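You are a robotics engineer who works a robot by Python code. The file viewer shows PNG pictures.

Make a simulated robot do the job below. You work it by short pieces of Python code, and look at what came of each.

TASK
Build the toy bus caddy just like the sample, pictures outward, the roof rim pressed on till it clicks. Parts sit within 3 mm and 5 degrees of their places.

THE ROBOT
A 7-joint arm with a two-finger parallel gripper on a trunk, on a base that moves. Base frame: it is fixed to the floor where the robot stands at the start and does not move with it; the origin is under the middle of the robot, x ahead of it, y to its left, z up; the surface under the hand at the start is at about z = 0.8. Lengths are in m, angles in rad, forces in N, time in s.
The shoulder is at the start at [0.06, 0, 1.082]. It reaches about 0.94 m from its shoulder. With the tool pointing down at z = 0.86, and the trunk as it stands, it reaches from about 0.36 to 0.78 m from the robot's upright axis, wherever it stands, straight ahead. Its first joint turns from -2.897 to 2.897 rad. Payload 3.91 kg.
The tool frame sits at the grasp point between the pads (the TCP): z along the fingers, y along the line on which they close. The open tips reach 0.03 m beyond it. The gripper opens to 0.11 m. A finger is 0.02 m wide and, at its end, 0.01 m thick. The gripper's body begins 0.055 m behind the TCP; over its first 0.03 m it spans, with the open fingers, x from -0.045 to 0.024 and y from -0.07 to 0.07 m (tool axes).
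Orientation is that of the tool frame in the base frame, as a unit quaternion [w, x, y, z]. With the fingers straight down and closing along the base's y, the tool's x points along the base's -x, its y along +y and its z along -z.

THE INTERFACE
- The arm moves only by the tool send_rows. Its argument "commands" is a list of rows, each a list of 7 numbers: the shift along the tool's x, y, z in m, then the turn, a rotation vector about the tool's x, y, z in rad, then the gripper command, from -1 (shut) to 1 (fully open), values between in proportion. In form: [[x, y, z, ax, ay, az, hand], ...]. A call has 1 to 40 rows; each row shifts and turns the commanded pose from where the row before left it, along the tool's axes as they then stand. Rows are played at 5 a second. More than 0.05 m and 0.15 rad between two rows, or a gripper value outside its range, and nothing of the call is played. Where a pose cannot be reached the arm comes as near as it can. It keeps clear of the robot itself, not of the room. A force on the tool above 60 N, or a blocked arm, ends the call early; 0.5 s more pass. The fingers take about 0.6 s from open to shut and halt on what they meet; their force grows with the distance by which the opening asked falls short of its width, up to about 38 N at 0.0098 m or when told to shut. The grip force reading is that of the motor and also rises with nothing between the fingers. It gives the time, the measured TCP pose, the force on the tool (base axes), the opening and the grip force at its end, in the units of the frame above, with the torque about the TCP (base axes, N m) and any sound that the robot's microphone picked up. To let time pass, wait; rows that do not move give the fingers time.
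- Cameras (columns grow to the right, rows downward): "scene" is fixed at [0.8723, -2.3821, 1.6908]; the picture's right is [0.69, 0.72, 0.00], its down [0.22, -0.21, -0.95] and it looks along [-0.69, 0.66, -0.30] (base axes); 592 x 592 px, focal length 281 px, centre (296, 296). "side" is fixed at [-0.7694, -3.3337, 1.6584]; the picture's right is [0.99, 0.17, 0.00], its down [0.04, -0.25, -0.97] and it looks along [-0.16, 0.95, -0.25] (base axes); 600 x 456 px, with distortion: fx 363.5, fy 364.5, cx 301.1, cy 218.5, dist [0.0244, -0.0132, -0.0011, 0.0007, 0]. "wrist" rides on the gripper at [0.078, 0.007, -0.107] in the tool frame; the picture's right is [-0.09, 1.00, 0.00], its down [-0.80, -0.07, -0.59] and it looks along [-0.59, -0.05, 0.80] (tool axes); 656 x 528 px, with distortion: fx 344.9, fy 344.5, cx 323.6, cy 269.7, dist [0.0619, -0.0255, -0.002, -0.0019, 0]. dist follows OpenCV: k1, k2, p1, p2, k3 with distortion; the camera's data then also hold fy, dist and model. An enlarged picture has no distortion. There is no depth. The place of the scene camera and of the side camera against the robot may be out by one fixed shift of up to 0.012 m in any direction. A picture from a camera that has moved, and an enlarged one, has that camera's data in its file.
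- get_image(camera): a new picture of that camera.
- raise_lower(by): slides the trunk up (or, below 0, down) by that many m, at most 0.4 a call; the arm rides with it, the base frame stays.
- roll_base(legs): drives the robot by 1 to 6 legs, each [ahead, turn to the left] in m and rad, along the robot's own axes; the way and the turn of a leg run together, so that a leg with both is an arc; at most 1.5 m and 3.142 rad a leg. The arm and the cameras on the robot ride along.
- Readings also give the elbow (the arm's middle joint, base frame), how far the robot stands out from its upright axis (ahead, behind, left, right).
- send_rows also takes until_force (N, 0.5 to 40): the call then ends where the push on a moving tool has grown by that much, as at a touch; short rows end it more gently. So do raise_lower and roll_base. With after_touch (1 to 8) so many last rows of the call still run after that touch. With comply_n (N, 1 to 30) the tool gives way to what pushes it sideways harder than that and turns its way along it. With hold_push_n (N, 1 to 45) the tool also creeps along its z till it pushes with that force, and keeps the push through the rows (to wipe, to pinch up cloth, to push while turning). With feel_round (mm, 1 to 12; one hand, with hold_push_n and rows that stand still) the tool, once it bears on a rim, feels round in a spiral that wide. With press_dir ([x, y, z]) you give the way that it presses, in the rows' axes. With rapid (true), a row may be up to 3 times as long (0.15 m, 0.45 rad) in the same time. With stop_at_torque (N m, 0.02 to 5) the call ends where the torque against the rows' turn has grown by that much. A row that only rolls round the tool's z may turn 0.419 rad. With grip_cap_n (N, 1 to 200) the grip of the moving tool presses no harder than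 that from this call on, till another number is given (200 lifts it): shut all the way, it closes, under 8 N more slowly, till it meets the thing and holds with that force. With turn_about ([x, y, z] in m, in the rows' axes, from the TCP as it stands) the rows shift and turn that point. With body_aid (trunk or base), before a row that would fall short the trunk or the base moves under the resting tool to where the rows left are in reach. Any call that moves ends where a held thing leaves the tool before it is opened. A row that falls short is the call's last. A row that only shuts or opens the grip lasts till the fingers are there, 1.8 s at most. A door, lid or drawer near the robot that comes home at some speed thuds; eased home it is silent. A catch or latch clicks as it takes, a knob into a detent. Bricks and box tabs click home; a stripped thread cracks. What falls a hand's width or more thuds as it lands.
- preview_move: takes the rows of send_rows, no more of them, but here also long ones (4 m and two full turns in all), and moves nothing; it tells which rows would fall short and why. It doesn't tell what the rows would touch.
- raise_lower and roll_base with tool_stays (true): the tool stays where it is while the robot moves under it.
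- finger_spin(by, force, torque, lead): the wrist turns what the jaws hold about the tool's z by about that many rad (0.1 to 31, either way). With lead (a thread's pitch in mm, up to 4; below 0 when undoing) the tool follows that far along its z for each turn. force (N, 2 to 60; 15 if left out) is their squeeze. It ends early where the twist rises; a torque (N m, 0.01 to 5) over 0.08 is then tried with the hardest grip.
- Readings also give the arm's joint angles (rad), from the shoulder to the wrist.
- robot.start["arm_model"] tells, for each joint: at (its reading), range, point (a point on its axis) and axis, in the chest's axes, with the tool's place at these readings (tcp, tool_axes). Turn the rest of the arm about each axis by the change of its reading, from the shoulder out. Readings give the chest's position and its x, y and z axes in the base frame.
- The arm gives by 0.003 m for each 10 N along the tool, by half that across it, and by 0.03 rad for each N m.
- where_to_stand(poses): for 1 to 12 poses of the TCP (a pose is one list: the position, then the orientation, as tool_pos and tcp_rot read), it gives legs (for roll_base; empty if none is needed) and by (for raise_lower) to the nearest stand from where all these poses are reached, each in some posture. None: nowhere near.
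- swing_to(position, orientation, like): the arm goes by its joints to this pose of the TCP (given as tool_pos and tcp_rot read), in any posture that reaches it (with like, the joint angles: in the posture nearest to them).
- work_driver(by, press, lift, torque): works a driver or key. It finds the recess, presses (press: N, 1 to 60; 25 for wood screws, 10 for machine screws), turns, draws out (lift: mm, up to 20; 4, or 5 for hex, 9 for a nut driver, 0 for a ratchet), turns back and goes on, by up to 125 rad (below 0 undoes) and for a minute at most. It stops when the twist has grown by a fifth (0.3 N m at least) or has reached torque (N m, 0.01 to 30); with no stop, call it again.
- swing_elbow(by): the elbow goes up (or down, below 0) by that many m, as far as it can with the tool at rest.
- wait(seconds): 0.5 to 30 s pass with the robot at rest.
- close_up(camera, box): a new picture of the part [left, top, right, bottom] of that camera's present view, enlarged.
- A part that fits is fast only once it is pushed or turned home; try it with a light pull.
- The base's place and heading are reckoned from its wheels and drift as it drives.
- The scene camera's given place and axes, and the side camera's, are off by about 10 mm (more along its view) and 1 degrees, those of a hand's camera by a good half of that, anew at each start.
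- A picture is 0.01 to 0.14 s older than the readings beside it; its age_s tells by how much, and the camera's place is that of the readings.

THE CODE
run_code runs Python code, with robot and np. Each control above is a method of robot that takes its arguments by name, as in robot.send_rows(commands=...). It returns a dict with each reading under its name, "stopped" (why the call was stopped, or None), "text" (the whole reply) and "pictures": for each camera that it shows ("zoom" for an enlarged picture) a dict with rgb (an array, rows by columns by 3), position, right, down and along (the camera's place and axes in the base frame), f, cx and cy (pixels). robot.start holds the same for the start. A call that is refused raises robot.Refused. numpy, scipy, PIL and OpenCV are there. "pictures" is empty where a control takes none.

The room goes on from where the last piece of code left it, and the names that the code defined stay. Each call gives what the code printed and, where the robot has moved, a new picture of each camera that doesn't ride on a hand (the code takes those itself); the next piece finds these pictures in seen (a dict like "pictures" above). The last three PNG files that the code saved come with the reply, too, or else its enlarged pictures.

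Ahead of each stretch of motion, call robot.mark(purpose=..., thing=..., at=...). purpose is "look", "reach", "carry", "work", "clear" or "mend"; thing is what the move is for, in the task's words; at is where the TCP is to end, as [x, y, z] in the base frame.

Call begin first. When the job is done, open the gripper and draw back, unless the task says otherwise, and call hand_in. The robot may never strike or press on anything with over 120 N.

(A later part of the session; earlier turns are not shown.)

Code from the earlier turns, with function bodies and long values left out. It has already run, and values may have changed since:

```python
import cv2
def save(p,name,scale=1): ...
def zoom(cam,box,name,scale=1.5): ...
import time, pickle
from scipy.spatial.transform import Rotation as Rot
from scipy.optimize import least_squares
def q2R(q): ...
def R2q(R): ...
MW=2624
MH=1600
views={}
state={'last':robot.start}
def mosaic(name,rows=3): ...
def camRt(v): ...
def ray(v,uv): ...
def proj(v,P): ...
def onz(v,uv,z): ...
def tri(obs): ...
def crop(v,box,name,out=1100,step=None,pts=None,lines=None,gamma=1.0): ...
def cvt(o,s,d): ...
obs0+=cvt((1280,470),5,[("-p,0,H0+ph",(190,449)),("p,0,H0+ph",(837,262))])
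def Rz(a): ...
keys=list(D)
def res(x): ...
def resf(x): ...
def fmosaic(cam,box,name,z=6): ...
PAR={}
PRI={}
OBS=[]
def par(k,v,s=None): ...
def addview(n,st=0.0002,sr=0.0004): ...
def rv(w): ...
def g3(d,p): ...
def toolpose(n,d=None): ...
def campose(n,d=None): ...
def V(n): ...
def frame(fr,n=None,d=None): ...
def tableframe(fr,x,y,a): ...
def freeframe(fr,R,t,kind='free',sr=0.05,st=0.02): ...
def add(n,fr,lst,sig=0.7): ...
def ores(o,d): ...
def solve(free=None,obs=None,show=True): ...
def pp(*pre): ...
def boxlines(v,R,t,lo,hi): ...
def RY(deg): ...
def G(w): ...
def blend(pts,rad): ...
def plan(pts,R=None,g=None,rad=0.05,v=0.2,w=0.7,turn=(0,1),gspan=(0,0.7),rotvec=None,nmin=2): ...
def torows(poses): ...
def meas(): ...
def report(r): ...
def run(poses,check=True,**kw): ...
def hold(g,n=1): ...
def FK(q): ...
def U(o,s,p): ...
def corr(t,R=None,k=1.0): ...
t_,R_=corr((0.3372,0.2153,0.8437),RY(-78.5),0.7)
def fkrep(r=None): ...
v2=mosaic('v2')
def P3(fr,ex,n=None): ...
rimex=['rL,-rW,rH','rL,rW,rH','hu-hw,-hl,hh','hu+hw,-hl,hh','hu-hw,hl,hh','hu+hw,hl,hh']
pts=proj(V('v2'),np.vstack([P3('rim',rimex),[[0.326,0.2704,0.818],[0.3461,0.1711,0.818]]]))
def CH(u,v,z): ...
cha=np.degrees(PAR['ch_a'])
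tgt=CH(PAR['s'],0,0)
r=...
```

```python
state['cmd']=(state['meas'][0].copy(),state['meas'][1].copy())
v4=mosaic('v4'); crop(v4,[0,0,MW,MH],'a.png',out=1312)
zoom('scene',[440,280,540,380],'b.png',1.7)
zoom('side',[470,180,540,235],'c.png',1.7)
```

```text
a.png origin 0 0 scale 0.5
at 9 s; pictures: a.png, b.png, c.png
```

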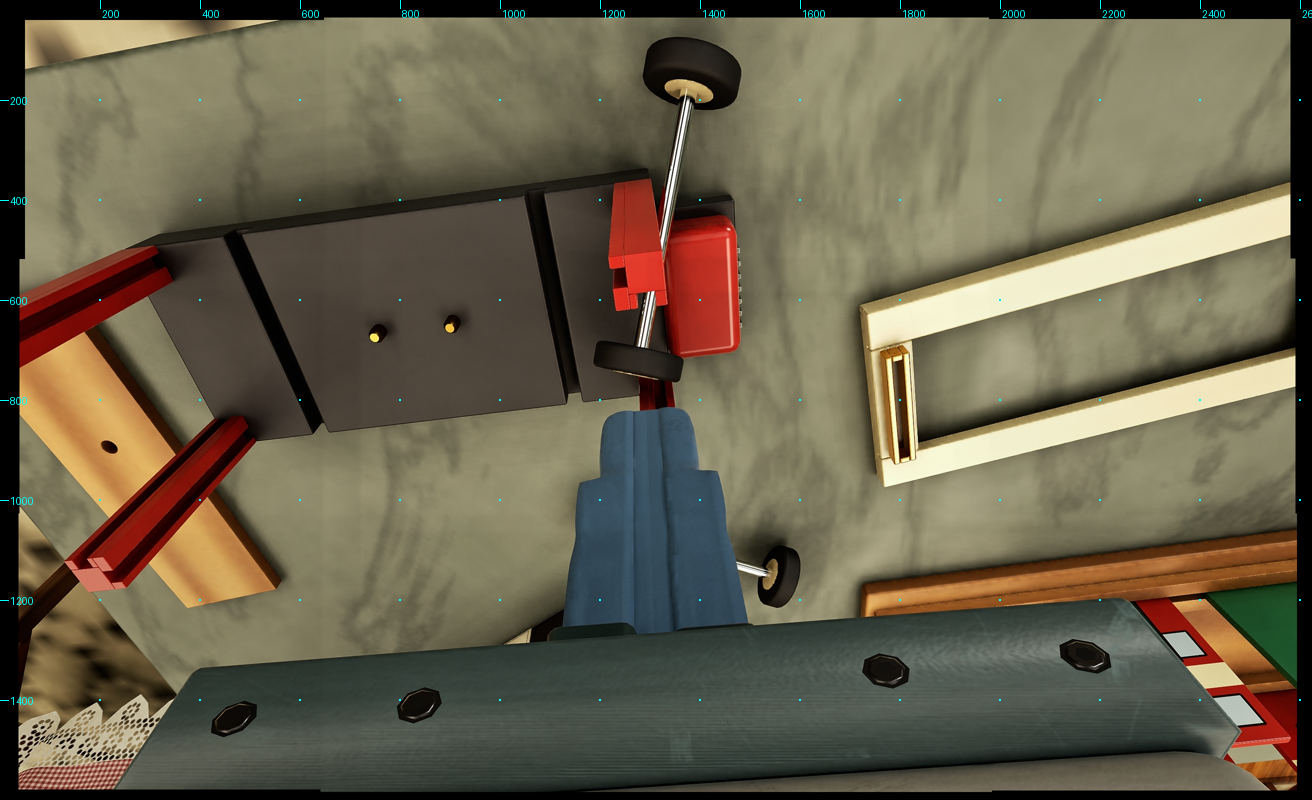

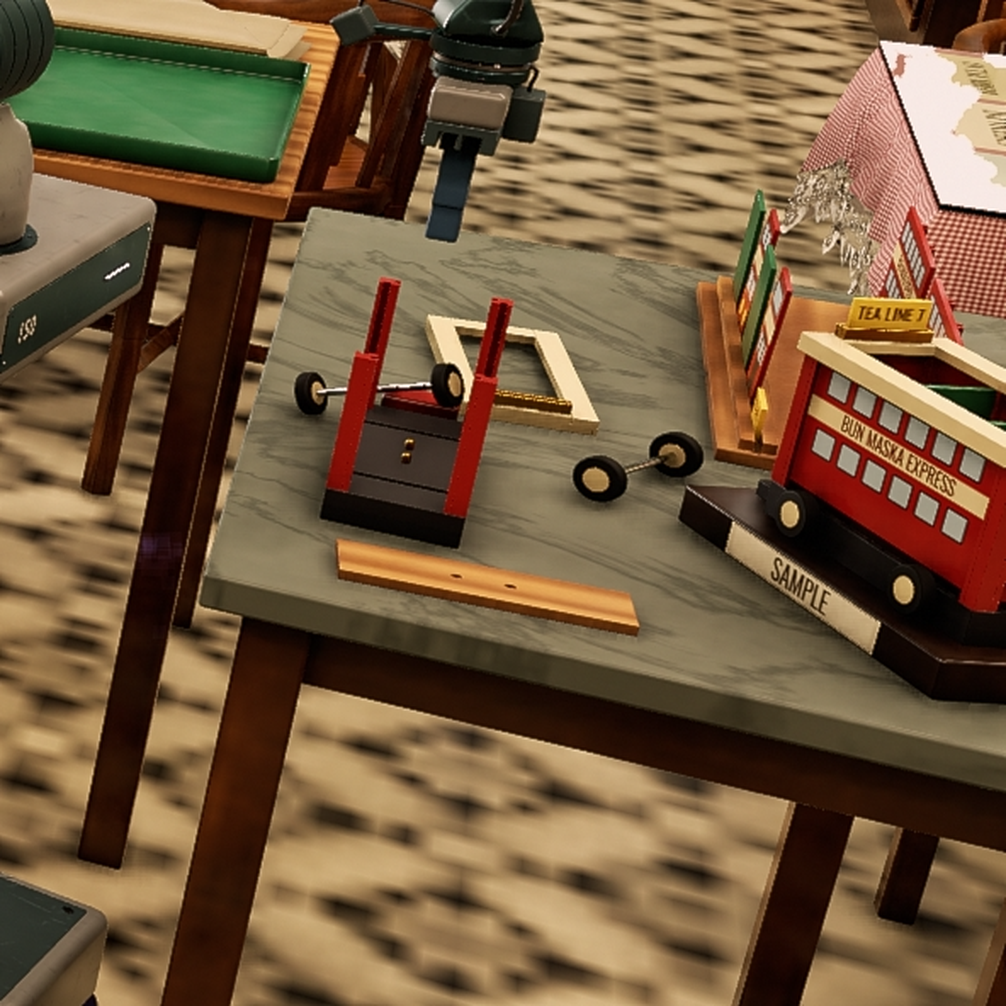

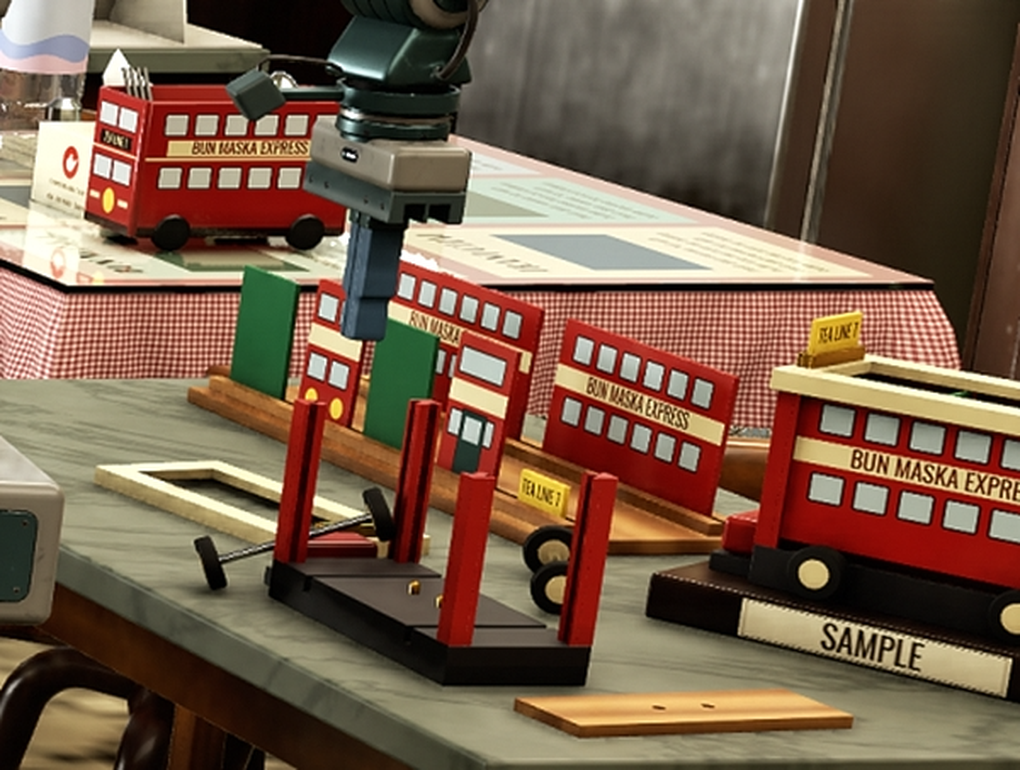

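```python
chex=sorted(set(k for k,_ in obs0))
pts=proj(V('v4'),P3('ch',chex))
crop(v4,[1020,40,1540,840],'a.png',out=1600,pts=pts,gamma=0.7)
sd4=fmosaic('side',[474,198,534,234],'sd4'); sc4=fmosaic('scene',[463,300,513,340],'sc4')
crop(sd4,[0,60,480,400],'b.png',out=1440,pts=proj(V('sd4'),P3('ch',chex)),gamma=0.7)
crop(v4,[60,420,960,1240],'c.png',out=1350,pts=np.vstack([pts,proj(V('v4'),P3('pl',['pL,pW,pT','pL,-pW,pT','-p,0,pT']))]),gamma=0.7)
```

```text
a.png origin 1020 40 scale 2.0
b.png origin 0 60 scale 3.0
c.png origin 60 420 scale 1.5
at 9 s; pictures: a.png, b.png, c.png
```

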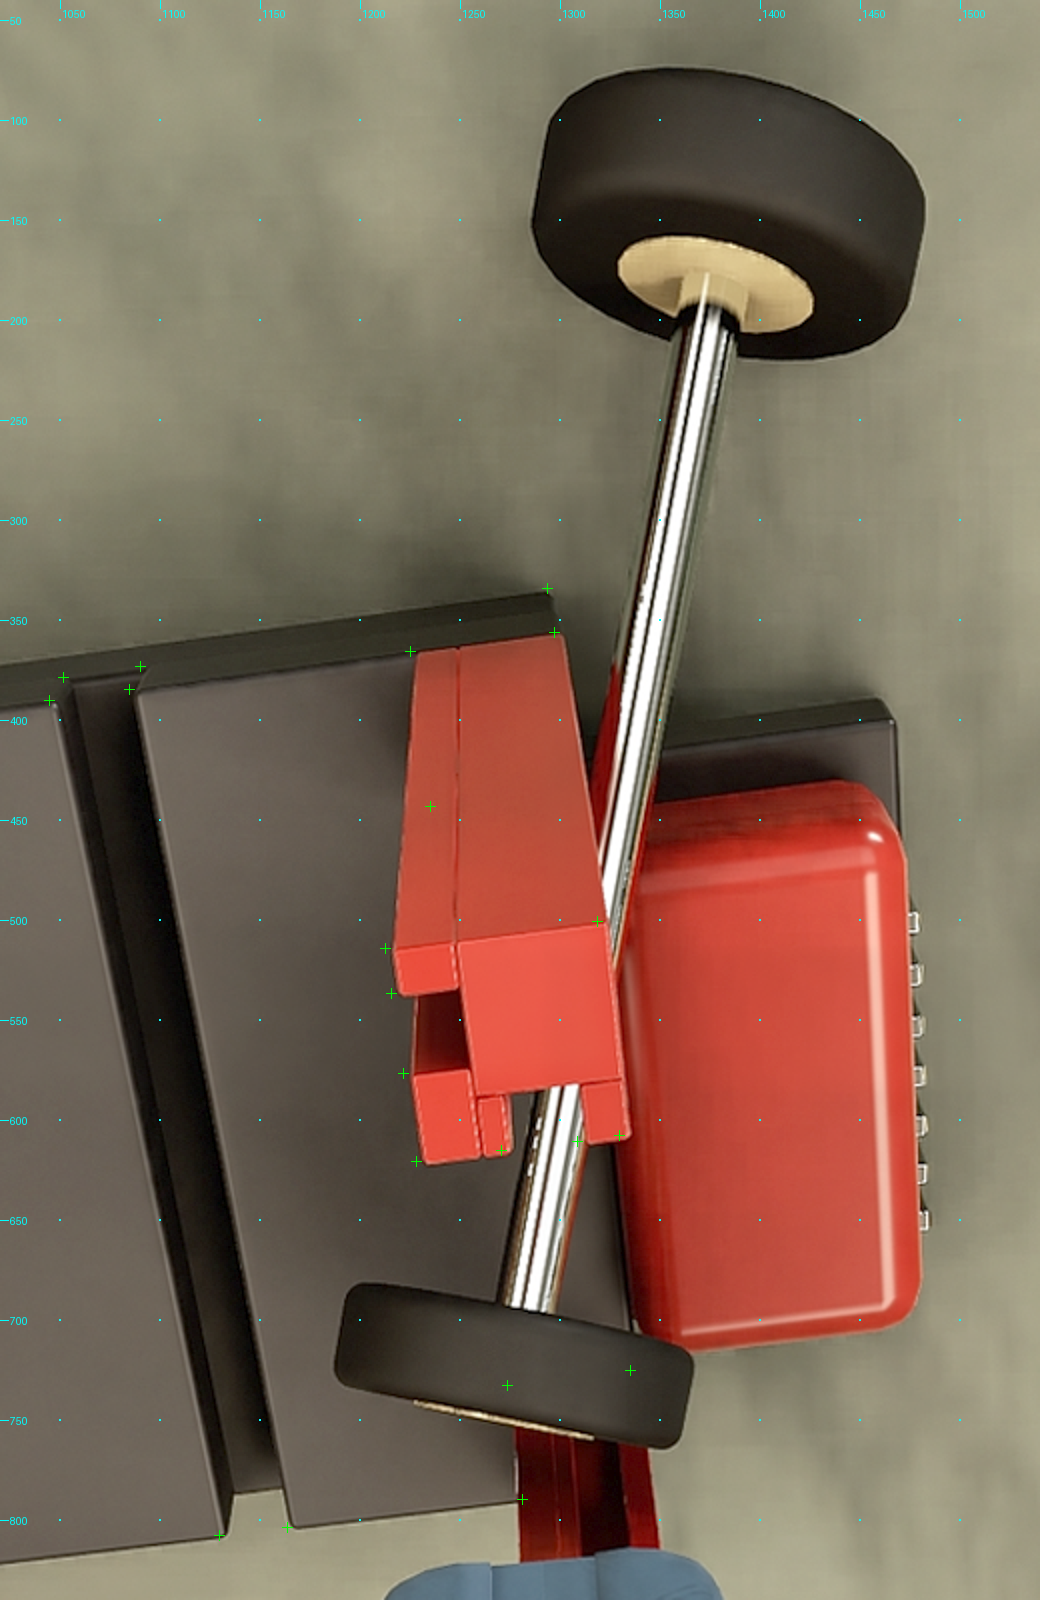

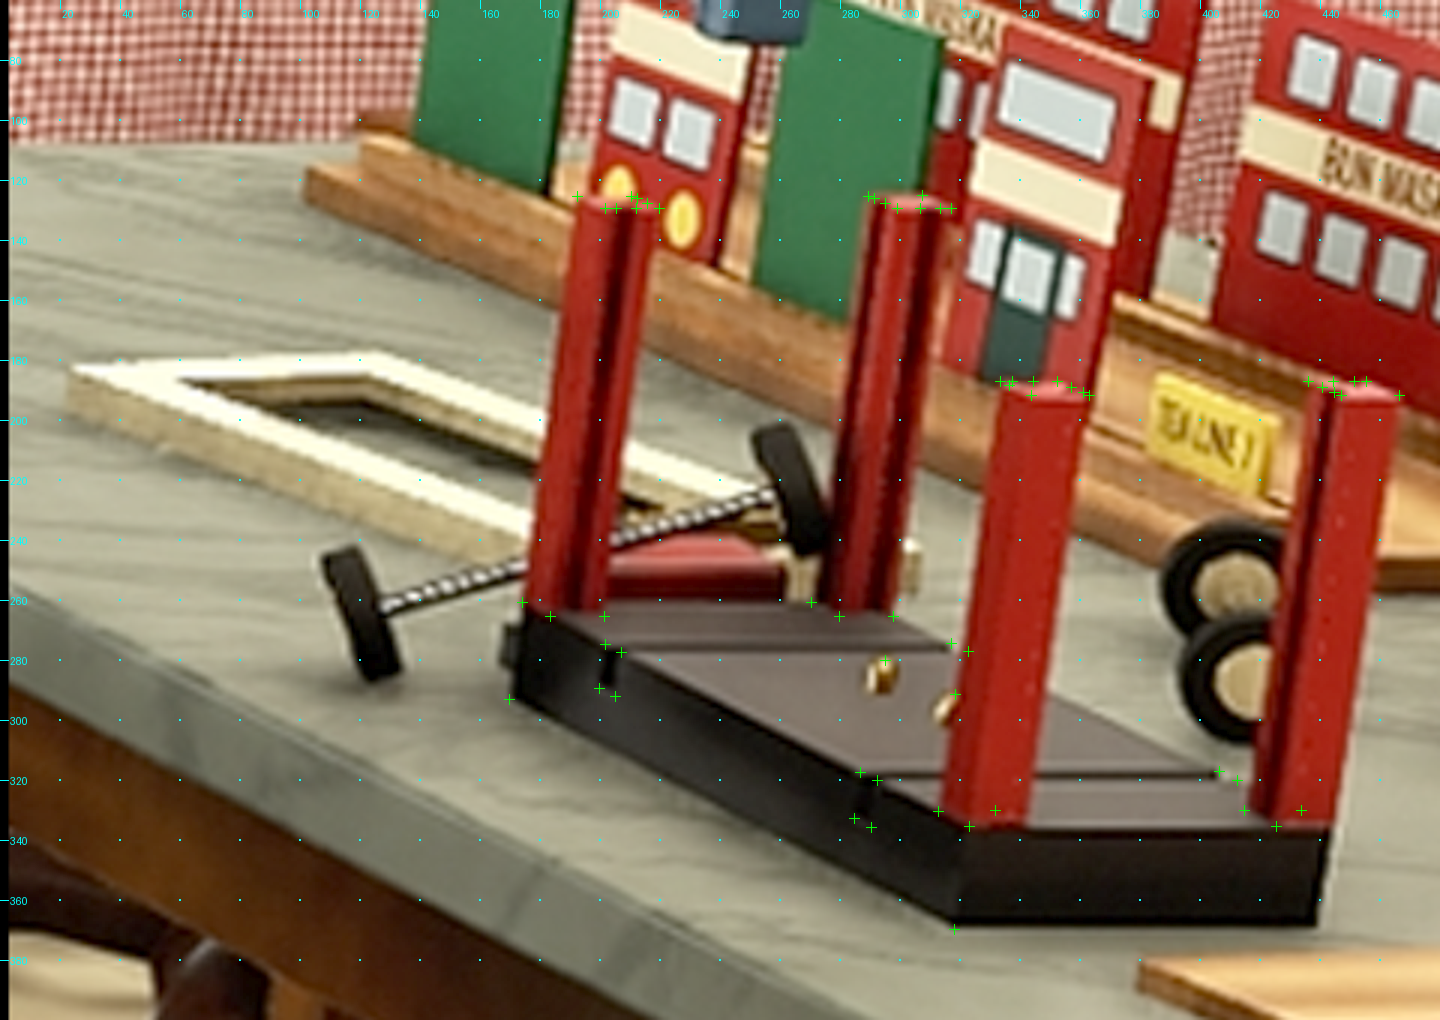

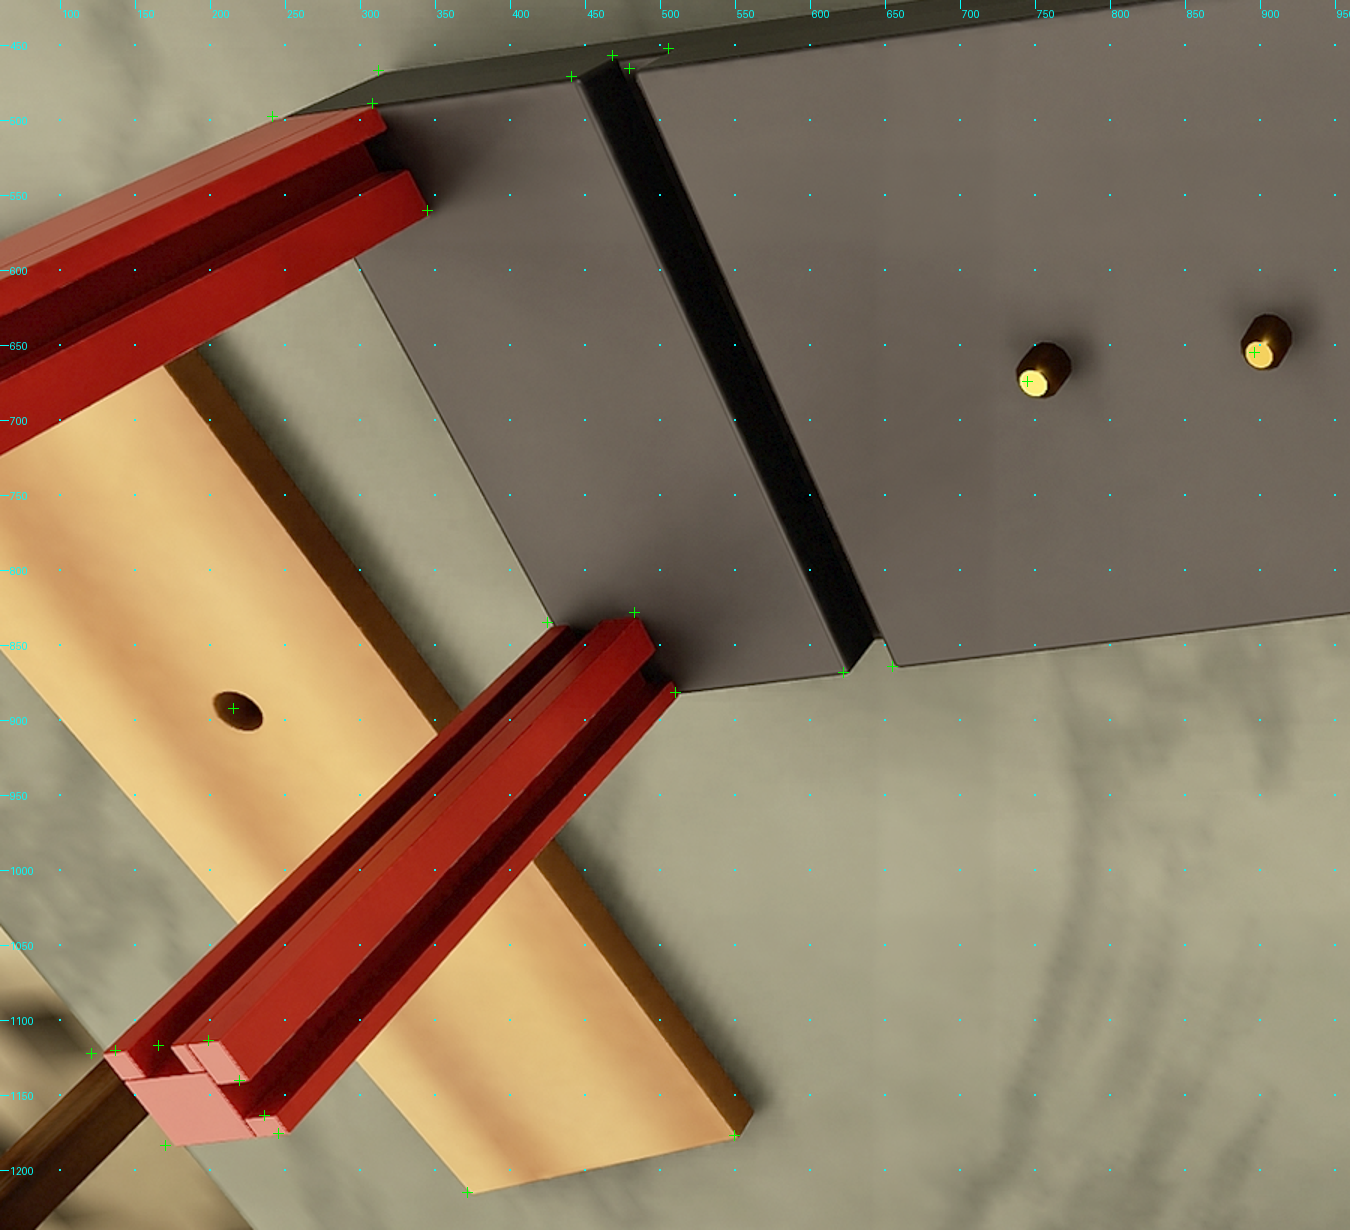

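```python
addview('v4',0.001,0.002)
add('v4','ch',cvt((1020,40),2,[('L,W,0',(551,592)),('L,W,H0',(564,635)),('L-b,W,H0',(418,653)),('L,W,H1',(608,923)),('L-b,W,H1',(393,949)),('L-b,W-g0,H1',(399,997)),('L-b,W-g1,H1',(411,1076)),('L-b,W-b,H1',(423,1165)),('L-g1,W-b,H1',(513,1154)),('L-g0,W-b,H1',(587,1145)),('L,W-b,H1',(632,1139)),('s+sw,W,H0',(136,691)),('s-sw,W,H0',(58,702)),('s-sw,-W,H0',(229,1537)),('s+sw,-W,H0',(291,1530))])+cvt((60,420),1.5,[('-L,W,0',(383,72)),('-L+b,W-b,H0',(429,211)),('-s-sw,W,H0',(577,80)),('-s+sw,W,H0',(635,72)),('-s-sw,-W,H0',(848,674)),('-s+sw,-W,H0',(897,668)),('-L+b,-W,H0',(680,694)),('-L+b,-W+b,H0',(638,615)),('-L,-W+b,H0',(553,625)),('-L,-W+b,H1',(102,1054)),('-L,-W,H1',(177,1146)),('-L+b,-W,H1',(288,1133)),('-L+b,-W+b,H1',(218,1041)),('-p,0,H0+ph',(1033,383)),('p,0,H0+ph',(1259,355))]),1.0)
add('v4','pl',cvt((60,420),1.5,[('-p,0,pT',(238,711)),('pL,pW,pT',(738,1138)),('pL,-pW,pT',(472,1194)),('pL,pW,0',(754,1111))]),1.0)
solve(); pp('zt','he_*','pad*','ch_*','pl_*','v0*','v1*','v4*',*keys,'pL','pW','pT')
v=V('v4'); s_=V('sd4')
def fa(x):
    d=np.array([np.cos(x[3])*np.cos(x[4]),np.sin(x[3])*np.cos(x[4]),np.sin(x[4])]); c=x[:3]; n=np.array([-np.sin(x[3]),np.cos(x[3]),0])
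    return np.r_[(proj(v,[c-0.045*d,c+0.0505*d-0.0174*n,c+0.0505*d+0.0174*n,c-0.0505*d-0.0174*n,c-0.0505*d+0.0174*n])-[U((1020,40),2,p) for p in[(716,284),(339,1330),(689,1400),(541,175),(919,255)]]).ravel()*[1,1,1,.5,1,.5,1,.3,1,.3],(proj(s_,[c-0.0505*d,c+0.0505*d])-[U((0,60),3,(360,613)),U((0,60),3,(790,489))]).ravel()*2]
sa=least_squares(fa,[.36,.11,.84,-.1,.3],x_scale=.01); print(sa.x,np.degrees(sa.x[3:]),sa.fun)
x=sa.x; axd=np.array([np.cos(x[3])*np.cos(x[4]),np.sin(x[3])*np.cos(x[4]),np.sin(x[4])]); axc=x[:3]
Rch,tch=frame('ch')
for k in(-.056,-.045,-.025,0,.025,.045,.056): print(k,axc+k*axd,Rch.T@(axc+k*axd-tch)*1000)
print('hood',[Rch.T@(onz(v,U((1020,40),2,p),0.838)-tch)*1000 for p in[(905,830),(922,1320),(640,1352)]])
```

```text
v0/ch:0.56(2.0) v0/pl:0.30(0.6) sc0/ch:1.08(2.0) sc0/pl:1.31(3.3) sd0/ch:0.67(1.2) sd0/pl:0.64(1.1) v0/tool:0.35(0.7) v1/tool:0.19(0.3) v1/ch:0.36(0.6) v1/rim:0.80(2.7) v0/rim:0.60(1.3) sc0/rim:0.48(0.7) sd0/rim:0.68(1.2) v4/ch:0.81(2.7) v4/pl:0.60(1.3)
L=104.54±0.15; W=43.70±0.07; H0=25.42±0.16; H1=130.75±0.25; a=9.88±0.14; b=13.72±0.03; g0=2.79±0.05; g1=7.89±0.05; s=59.86±0.10; sw=3.87±0.04; sd=11.64±0.44; p=15.97±0.08; ph=8.50±0.27; zt=800.58±0.73; he_tx=2.21±0.16; he_rx=-17.66±0.53; he_ty=-2.65±0.12; he_ry=-6.24±0.55; he_tz=-7.12±0.55; he_rz=1.60±0.77; padx=9.65±0.04; padz=30.07±0.49; v0_tx=0.00±0.18; v0_rx=-0.05±0.38; v0_ty=-0.01±0.19; v0_ry=-0.05±0.39; v0_tz=-0.11±0.19; v0_rz=0.06±0.38; ch_x=428.56±0.25; ch_y=10.15±0.20; ch_a=1751.84±0.84; pl_x=520.44±0.39; pl_y=-149.83±0.37; pl_a=299.64±1.25; pL=87.69±0.15; pW=28.84±0.10; pT=7.19±0.24; v1_tx=0.00±0.27; v1_rx=0.36±0.96; v1_ty=0.15±0.37; v1_ry=-0.14±0.89; v1_tz=0.42±0.32; v1_rz=-0.35±0.80; pado=0.82±0.08; v4_tx=-0.20±0.21; v4_rx=-0.06±0.81; v4_ty=-0.58±0.23; v4_ry=-0.18±0.67; v4_tz=0.20±0.27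; v4_rz=-0.63±0.54
[ 0.3794  0.1111  0.8387 -0.1574  0.402 ] [-9.0199 23.0354] [ 0.844   0.8077  0.9435 -2.0911 -0.219  -1.6591  0.1847 -1.2328 -1.8548  2.091   1.2942 -1.9541 -0.7243  0.2714]
-0.056 [0.3285 0.1192 0.8168] [125.2568  78.8167  16.1726]
-0.045 [0.3385 0.1176 0.8211] [121.8956  69.2682  20.4769]
-0.025 [0.3567 0.1147 0.8289] [115.7842  51.9072  28.3029]
0 [0.3794 0.1111 0.8387] [108.145   30.2059  38.0853]
0.025 [0.4021 0.1075 0.8484] [100.5057   8.5046  47.8678]
0.045 [0.4203 0.1046 0.8563] [94.3943 -8.8564 55.6938]
0.056 [0.4303 0.103  0.8606] [ 91.0331 -18.4049  59.9981]
hood [array([134.8997,  25.2166,  37.4215]), array([134.7802, -23.1112,  37.4215]), array([105.0283, -22.856 ,  37.4215])]
at 9 s; pictures: none, as the robot has not moved
```

```python
Rw=RY(-9.0); wc=axc+0.0505*axd
tp=wc+0.003*Rw[:,0]+0.0005*Rw[:,1]+[0,0,0.022]
robot.mark(purpose='mend',thing='first axle with wheels',at=list(map(float,tp)))
r=run(plan([tp+[0,0,0.085],tp+[0,0,0.035]],Rw,G(0.047),rad=0.03,v=0.12,turn=(0,0.5),gspan=(0,0.2)),check=False); fkrep(); print(tp)
v5=mosaic('v5'); crop(v5,[700,0,1900,1300],'a.png',out=1300,pts=proj(V('v5'),np.vstack([P3('ch',chex),wc,axc-0.045*axd])),gamma=0.8)
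```

```text
t 11.1 stop: None | meas [0.4214 0.1054 0.915 ] m-c mm [-0.95  0.64 -0.43] rot mrad [-1.2 -2.3 -0.6] read-m [ 0.26 -0.21 -0.9 ] F [-0.3, -0.4, 0.3] T [0.0, -0.03, 0.01] w 0.0472 gf 0.1
    ["joints allow a turn about the tool's z of: [3.665, -4.538]"]
FK-c [ 0.59  0.85 -1.1 ] [-0.7 -2.9 -1.3] read-c [-0.69  0.44 -1.32] [-4.1 -1.7  0.9] chest [0.0008, 0.0004, 1.0809] q [-0.038, 0.422, 0.281, 2.267, -0.253, 0.478, 0.679]
[0.4224 0.1048 0.8804]
a.png origin 700 0 scale 1.0
at 11 s; pictures: scene, side, a.png
```

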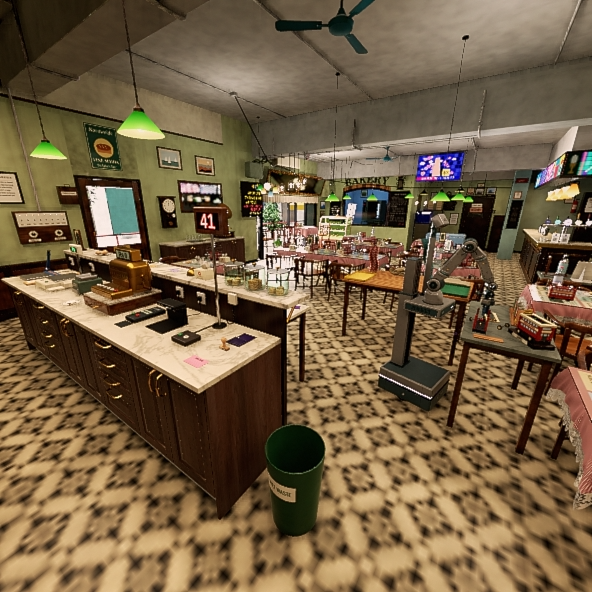

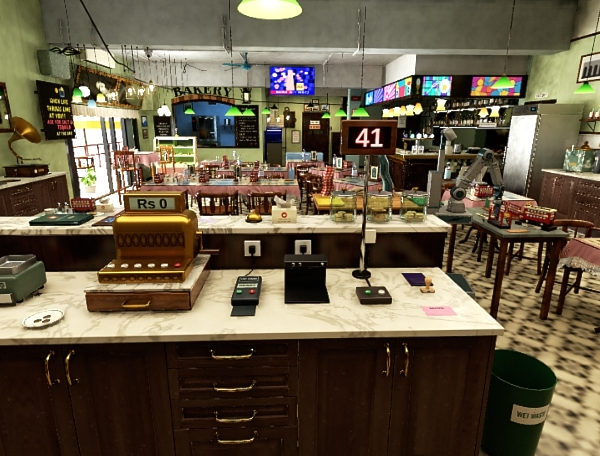

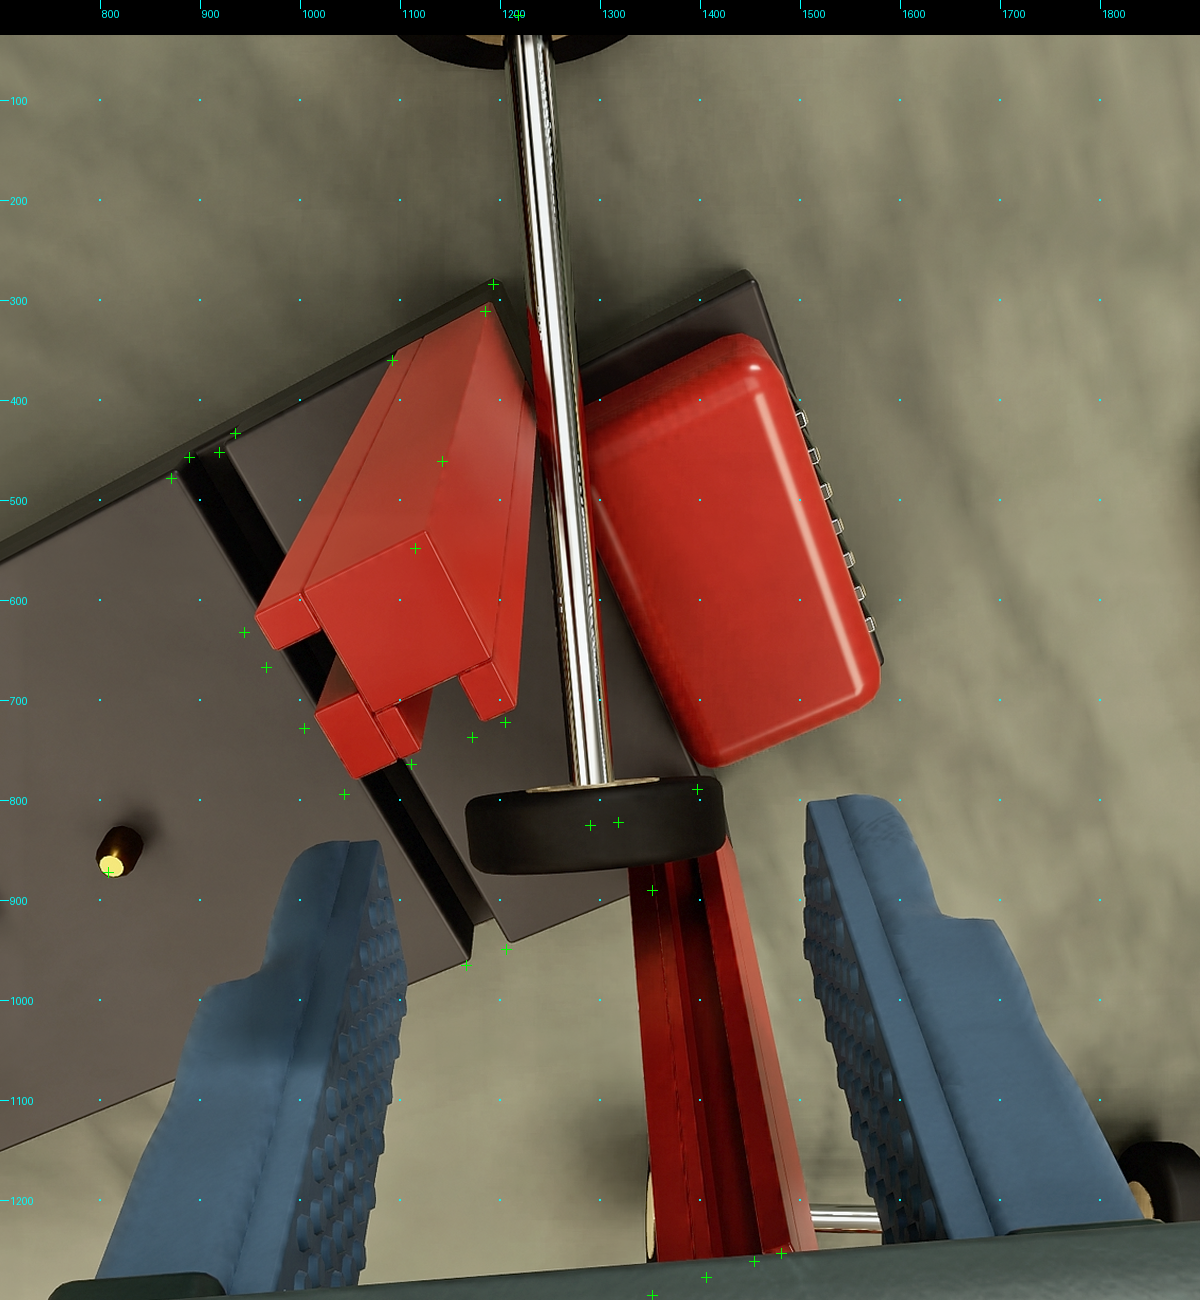

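```python
from scipy.ndimage import map_coordinates
def E(ex): return np.array([eval(e,{'np':np},PAR) for e in ex],float)
chE=[]; chB=[]
poly=[('L','W',1),('L-b','W',1),('L-b','W-g0',1),('L-a','W-g0',0),('L-a','W-g1',0),('L-b','W-g1',1),('L-b','W-b',1),('L-g1','W-b',1),('L-g1','W-a',0),('L-g0','W-a',0),('L-g0','W-b',1),('L','W-b',1)]
for su in'+-':
    for sv in'+-':
        for i,(u_,v_,cvx) in enumerate(poly):
            u2,v2_,_=poly[(i+1)%12]
            chE.append((f'{su}({u_}),{sv}({v_}),H1',f'{su}({u2}),{sv}({v2_}),H1'))
            if cvx: chE.append((f'{su}({u_}),{sv}({v_}),H0',f'{su}({u_}),{sv}({v_}),H1'))
        for (u0,u1,w0,w1) in[('L-a','L','W-a','W'),('L-b','L-a','W-g0','W'),('L-b','L-a','W-b','W-g1'),('L-b','L-g1','W-b','W-g1'),('L-g0','L','W-b','W')]:
            chB.append((f'{su}({u0}),{sv}({w0}),0',f'{su}({u1}),{sv}({w1}),H1'))
        chE+=[(f'{su}(s+sw),{sv}W,H0',f'{su}(L-b),{sv}W,H0'),(f'{su}L,{sv}W,0',f'{su}L,{sv}W,H0'),(f'{su}s{sv}sw,-W,H0',f'{su}s{sv}sw,W,H0')]
    chE+=[(f'-s+sw,{su}W,H0',f's-sw,{su}W,H0'),(f'-L,{su}W,0',f'L,{su}W,0')]
chE+=[('-L,-W+b,H0','-L,W-b,H0'),('-L,-W,0','-L,W,0')]
chB+=[('-L,-W,0','L,W,H0'),('L,-.027,0','.137,.027,.039'),('L,-.033,0','.141,.033,.016')]
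OCC={'ch':chB}   # frame -> boxes
def occluders(n,extra=None):
    B=[]
    for fr,bs in list(OCC.items())+list((extra or {}).items()):
        Rf,tf=frame(fr,n)
        for bx in bs: c=E(bx); B.append((Rf,tf,c.min(0),c.max(0)))
    if views[n]['wrist']:
        Rf,tf=toolpose(n); h=views[n]['gw']/2
        for lo,hi in[((-.046,-.072,-.1),(.025,.072,-.053)),((-.0125,h-.0005,-.06),(.0125,h+.017,.032)),((-.0125,-h-.017,-.06),(.0125,-h+.0005,.032))]: B.append((Rf,tf,np.array(lo),np.array(hi)))
    return B
def visible(n,P,B,shr=0.00025):
    t=campose(n)[1]; vis=np.ones(len(P),bool)
    for Rf,tf,lo,hi in B:
        o=(t-tf)@Rf; d=(P-tf)@Rf-o; d[np.abs(d)<1e-12]=1e-12
        t1=(lo+shr-o)/d; t2=(hi-shr-o)/d; tn=np.minimum(t1,t2).max(1); tx=np.maximum(t1,t2).min(1)
        vis&=~((tn<tx)&(tn<1)&(tx>0))
    return vis
def findedges(n,fr,edges,rng,extra=None,sp=14,thr=3.0,sig=1.5):
    v=V(n); vv=views[n]
    if 'gr' not in vv: vv['gr']=cv2.GaussianBlur((255*(vv['rgb']/255.)**0.75).astype(np.float32),(0,0),0.9); vv['ok']=cv2.erode((vv['rgb'].sum(2)>0).astype(np.uint8)|np.pad(np.ones((vv['rgb'].shape[0]-120,vv['rgb'].shape[1]-120),np.uint8),60),np.ones((9,9),np.uint8))
    B=occluders(n,extra); ex=[];uvs=[]; Hh,Ww=vv['ok'].shape; ks=np.arange(-rng-1,rng+1.01,0.5)
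    for e in edges:
        A=P3(fr,e,n)
        if (((A-v['position'])@v['along'])<0.02).any(): continue
        u=proj(v,A); ln=np.linalg.norm(u[1]-u[0])
        if ln<10: continue
        m=int(np.clip(ln/sp,1,24)); f_=(np.arange(m)+.5)/m; P=A[0]+f_[:,None]*(A[1]-A[0]); q=proj(v,P); d=(u[1]-u[0])/ln; nr=np.array([-d[1],d[0]])
        ok=visible(n,P,B)&(q[:,0]>rng+5)&(q[:,0]<Ww-rng-5)&(q[:,1]>rng+5)&(q[:,1]<Hh-rng-5)
        for qq in q[ok]:
            S_=qq[None,None]+ks[:,None,None]*nr+np.array([-3,-1.5,0,1.5,3])[None,:,None]*d-0.5
            if not vv['ok'][S_[...,1].astype(int),S_[...,0].astype(int)].all(): continue
            pr=cv2.remap(vv['gr'],S_[...,0].astype(np.float32),S_[...,1].astype(np.float32),cv2.INTER_LINEAR).mean(1)
            g=np.linalg.norm(pr[2:]-pr[:-2],axis=1); kk=ks[1:-1]; i=int(np.argmax(g*np.exp(-0.5*(kk/(rng*0.9))**2)))
            while 0<i<len(g)-1 and (g[i+1]>g[i] or g[i-1]>g[i]): i+=1 if g[i+1]>g[i] else -1
            if g[i]<thr or i in(0,len(g)-1): continue
            off=kk[i]+0.25*(g[i-1]-g[i+1])/(g[i-1]-2*g[i]+g[i+1]-1e-9)
            ex+=list(e); uvs.append(qq+off*nr)
    uq=list(dict.fromkeys(ex)); idx=np.array([uq.index(k) for k in ex],int)
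    return dict(n=n,fr=fr,ex=uq,idx=idx,code=compile('['+','.join('('+k+')' for k in uq)+']','','eval'),uv=np.array(uvs),sig=sig,line=True)
def ores(o,d):
    Rf,tf=frame(o['fr'],o['n'],d); P=np.array(eval(o['code'],{'np':np},d),float)@Rf.T+tf
    R,t=campose(o['n'],d); v=views[o['n']]; c=(P-t)@R
    uv=np.stack([v['cx']+v['f']*c[:,0]/c[:,2],v['cy']+v['f']*c[:,1]/c[:,2]],1)
    if o.get('line'):
        uv=uv[o['idx']]; a,b=uv[0::2],uv[1::2]; e=b-a; e/=np.linalg.norm(e,axis=1)[:,None]; q=o['uv']-a
        return (e[:,0]*q[:,1]-e[:,1]*q[:,0])[:,None]
    return uv-o['uv']
def vk(n): return [f'{n}_{a}{c}' for a in'tr' for c in'xyz']
def fit(n,items,free,rngs=(25,14,7,4,3),extra=None,keep=True,more=(),thr=3.0):
    for rg in rngs:
        os_=[o for o in[findedges(n,fr,ed,rg,extra,thr=thr,sig=max(1.2,rg/5)) for fr,ed in items] if len(o['uv'])]
        solve(free,os_+list(more),show=False)
    for o in os_:
        e=ores(o,PAR)[:,0]; print(n,o['fr'],len(e),'pts, med',round(float(np.median(np.abs(e))),2),'rms',round(float(np.sqrt(np.mean(e**2))),2),end=' | ')
        o['sig']=2.0
    print()
    if keep: OBS[:]=[o for o in OBS if not(o['n']==n and o.get('line') and o['fr'] in[i[0] for i in items])]+os_
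    return os_
def show(n,items,box,name,out=1200,gamma=0.8,extra=None,pts=None):
    v=V(n); B=occluders(n,extra); ls=[]
    for fr,ed in items:
        for e in ed:
            A=P3(fr,e,n); m=max(2,int(np.linalg.norm(A[1]-A[0])/0.0012)); P=np.linspace(A[0],A[1],m); ok=visible(n,P,B)&((P-v['position'])@v['along']>0.02); q=proj(v,P)
            ls+=[(q[i],(q[i]+q[i+1])/2) for i in range(m-1) if ok[i] and ok[i+1]]
    crop(v,box,name,out=out,lines=ls,gamma=gamma,pts=pts)
for n in('v0','v1','v4'):
    for c in'xyz': PRI[f'{n}_t{c}']=(0,0.0006); PRI[f'{n}_r{c}']=(0,0.0015)
addview('v5',0.0006,0.0015)
add('v5','ch',cvt((700,0),1,[('L,W,H1',(427,531)),('L-b,W,H1',(254,615)),('L-b,W-b,H1',(355,780)),('L,W-b,H1',(517,707)),('L,W,H0',(491,302)),('s+sw,-W,H0',(510,943)),('p,0,H0+ph',(111,866))]),1.5)
solve(vk('v5'),OBS[-1:]); fit('v5',[('ch',chE)],vk('v5'),rngs=(6,4,3)); fit('v4',[('ch',chE)],vk('v4'),rngs=(4,3)); fit('v0',[('ch',chE)],vk('v0'),rngs=(4,3))
t0=time.time(); solve(); print(time.time()-t0); pp('zt','he_*','pad*','ch_*','v0*','v1*','v4*','v5*',*keys)
print(toolpose('v5')[1],state['cmd'][1],tp, onz(V('v5'),(1296,826),wc[2]),wc)
```

```text
v5/ch:0.48(0.9)
v5 ch 487 pts, med 0.61 rms 0.9 | 
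v4 ch 581 pts, med 0.33 rms 0.64 | 
v0 ch 653 pts, med 0.3 rms 0.43 | 
v0/ch:0.59(2.3) v0/pl:0.32(0.6) sc0/ch:1.13(2.1) sc0/pl:1.33(3.4) sd0/ch:0.71(1.2) sd0/pl:0.65(1.1) v0/tool:0.34(0.7) v1/tool:0.18(0.3) v1/ch:0.48(0.8) v1/rim:0.80(2.6) v0/rim:0.53(1.0) sc0/rim:0.53(0.8) sd0/rim:0.69(1.2) v4/ch:0.81(2.7) v4/pl:0.60(1.3) v5/ch:0.91(1.8) v5/ch:0.82(2.2) v4/ch:0.59(2.9) v0/ch:0.43(1.4)
0.30039000511169434
L=104.48±0.23; W=43.69±0.10; H0=25.61±0.15; H1=130.66±0.32; a=9.82±0.05; b=13.74±0.03; g0=2.82±0.02; g1=7.92±0.03; s=59.76±0.13; sw=3.84±0.02; sd=11.44±0.40; p=15.95±0.08; ph=8.35±0.23; zt=800.51±0.86; he_tx=2.14±0.19; he_rx=-17.76±0.80; he_ty=-2.67±0.17; he_ry=-5.86±0.88; he_tz=-7.14±0.56; he_rz=1.52±0.84; padx=9.65±0.04; padz=30.07±0.49; v0_tx=-0.16±0.34; v0_rx=0.16±0.83; v0_ty=0.42±0.42; v0_ry=-0.73±0.88; v0_tz=-0.48±0.38; v0_rz=0.17±0.80; ch_x=428.38±0.41; ch_y=10.61±0.40; ch_a=1751.99±1.10; v1_tx=-0.16±0.37; v1_rx=0.81±1.40; v1_ty=0.42±0.50; v1_ry=0.23±1.25; v1_tz=0.55±0.40; v1_rz=-0.21±1.09; pado=0.82±0.08; v4_tx=-0.34±0.32; v4_rx=-0.08±0.85; v4_ty=-0.23±0.34; v4_ry=-0.25±0.88; v4_tz=-0.02±0.34; v4_rz=-0.44±0.80; v5_tx=0.69±0.32; v5_rx=-0.24±0.83; v5_ty=-0.63±0.33; v5_ry=0.05±0.88; v5_tz=-0.07±0.35; v5_rz=0.36±0.81
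[0.4221 0.1048 0.9149] [0.4224 0.1048 0.9154] [0.4224 0.1048 0.8804] [0.4262 0.1039 0.8584] [0.4253 0.1038 0.8584]
at 11 s; pictures: none, as the robot has not moved
```

```python
def resync():
    state['cmd']=(state['meas'][0].copy(),state['meas'][1].copy())
r=run(plan([tp+[0.0005,0,0]],v=0.06),check=False,until_force=4); fkrep()
if r['stopped'] is None:
    r=run(hold(-1),check=False)
    if 0.03<r['grip_width']<0.037:
        t_=state['cmd'][1]
        r=run(plan([t_+0.002*Rw[:,1]+[0,0,0.022]],v=0.06),check=False); fkrep()
else: resync()
v6=mosaic('v6'); crop(v6,[700,0,1900,1300],'a.png',out=1000,gamma=0.8)
sd6=fmosaic('side',[474,192,534,234],'sd6'); crop(sd6,[0,0,480,480],'b.png',out=960,gamma=0.7)
```

```text
t 13.2 stop: None | meas [0.422  0.1034 0.8808] m-c mm [-0.88 -1.33  0.36] rot mrad [-2.1 -3.2 -1.6] read-m [-0.62  2.47 -0.18] F [0.3, -0.5, 0.5] T [-0.04, 0.02, 0.01] w 0.0472 gf 0.1
    ["joints allow a turn about the tool's z of: [3.665, -4.538]"]
FK-c [-0.47  0.18 -1.79] [-1.1 -0.2  0.5] read-c [-1.49  1.14  0.18] [-4.1 -1.7  0.9] chest [0.0009, 0.0004, 1.0809] q [-0.086, 0.51, 0.225, 2.274, -0.298, 0.384, 0.717]
t 13.8 stop: None | meas [0.4222 0.1035 0.8808] m-c mm [-0.71 -1.24  0.33] rot mrad [-2.4 -2.8 -1.4] read-m [-0.68  2.48 -0.16] F [-0.1, -1.0, -0.2] T [0.0, 0.04, 0.03] w 0.0333 gf 38.1
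    ['mean force: [0.04, -0.41, -0.29]', "joints allow a turn about the tool's z of: [3.665, -4.538]"]
t 15.0 stop: None | meas [0.4226 0.1082 0.903 ] m-c mm [-0.6   1.5   0.53] rot mrad [-2.2 -0.2 -1.4] read-m [ 0.5  -2.33 -2.06] F [-0.1, -0.1, -0.5] T [0.02, -0.04, -0.01] w 0.0333 gf 37.9
    ["joints allow a turn about the tool's z of: [3.665, -4.538]"]
FK-c [ 0.2   0.39 -1.52] [-1.5 -1.   0.6] read-c [-0.11 -0.84 -1.52] [-4.1 -1.7 -1.1] chest [0.0009, 0.0005, 1.0809] q [-0.063, 0.456, 0.257, 2.267, -0.267, 0.445, 0.693]
a.png origin 700 0 scale 0.7692
b.png origin 0 0 scale 2.0
at 15 s; pictures: scene, side, a.png, b.png
```

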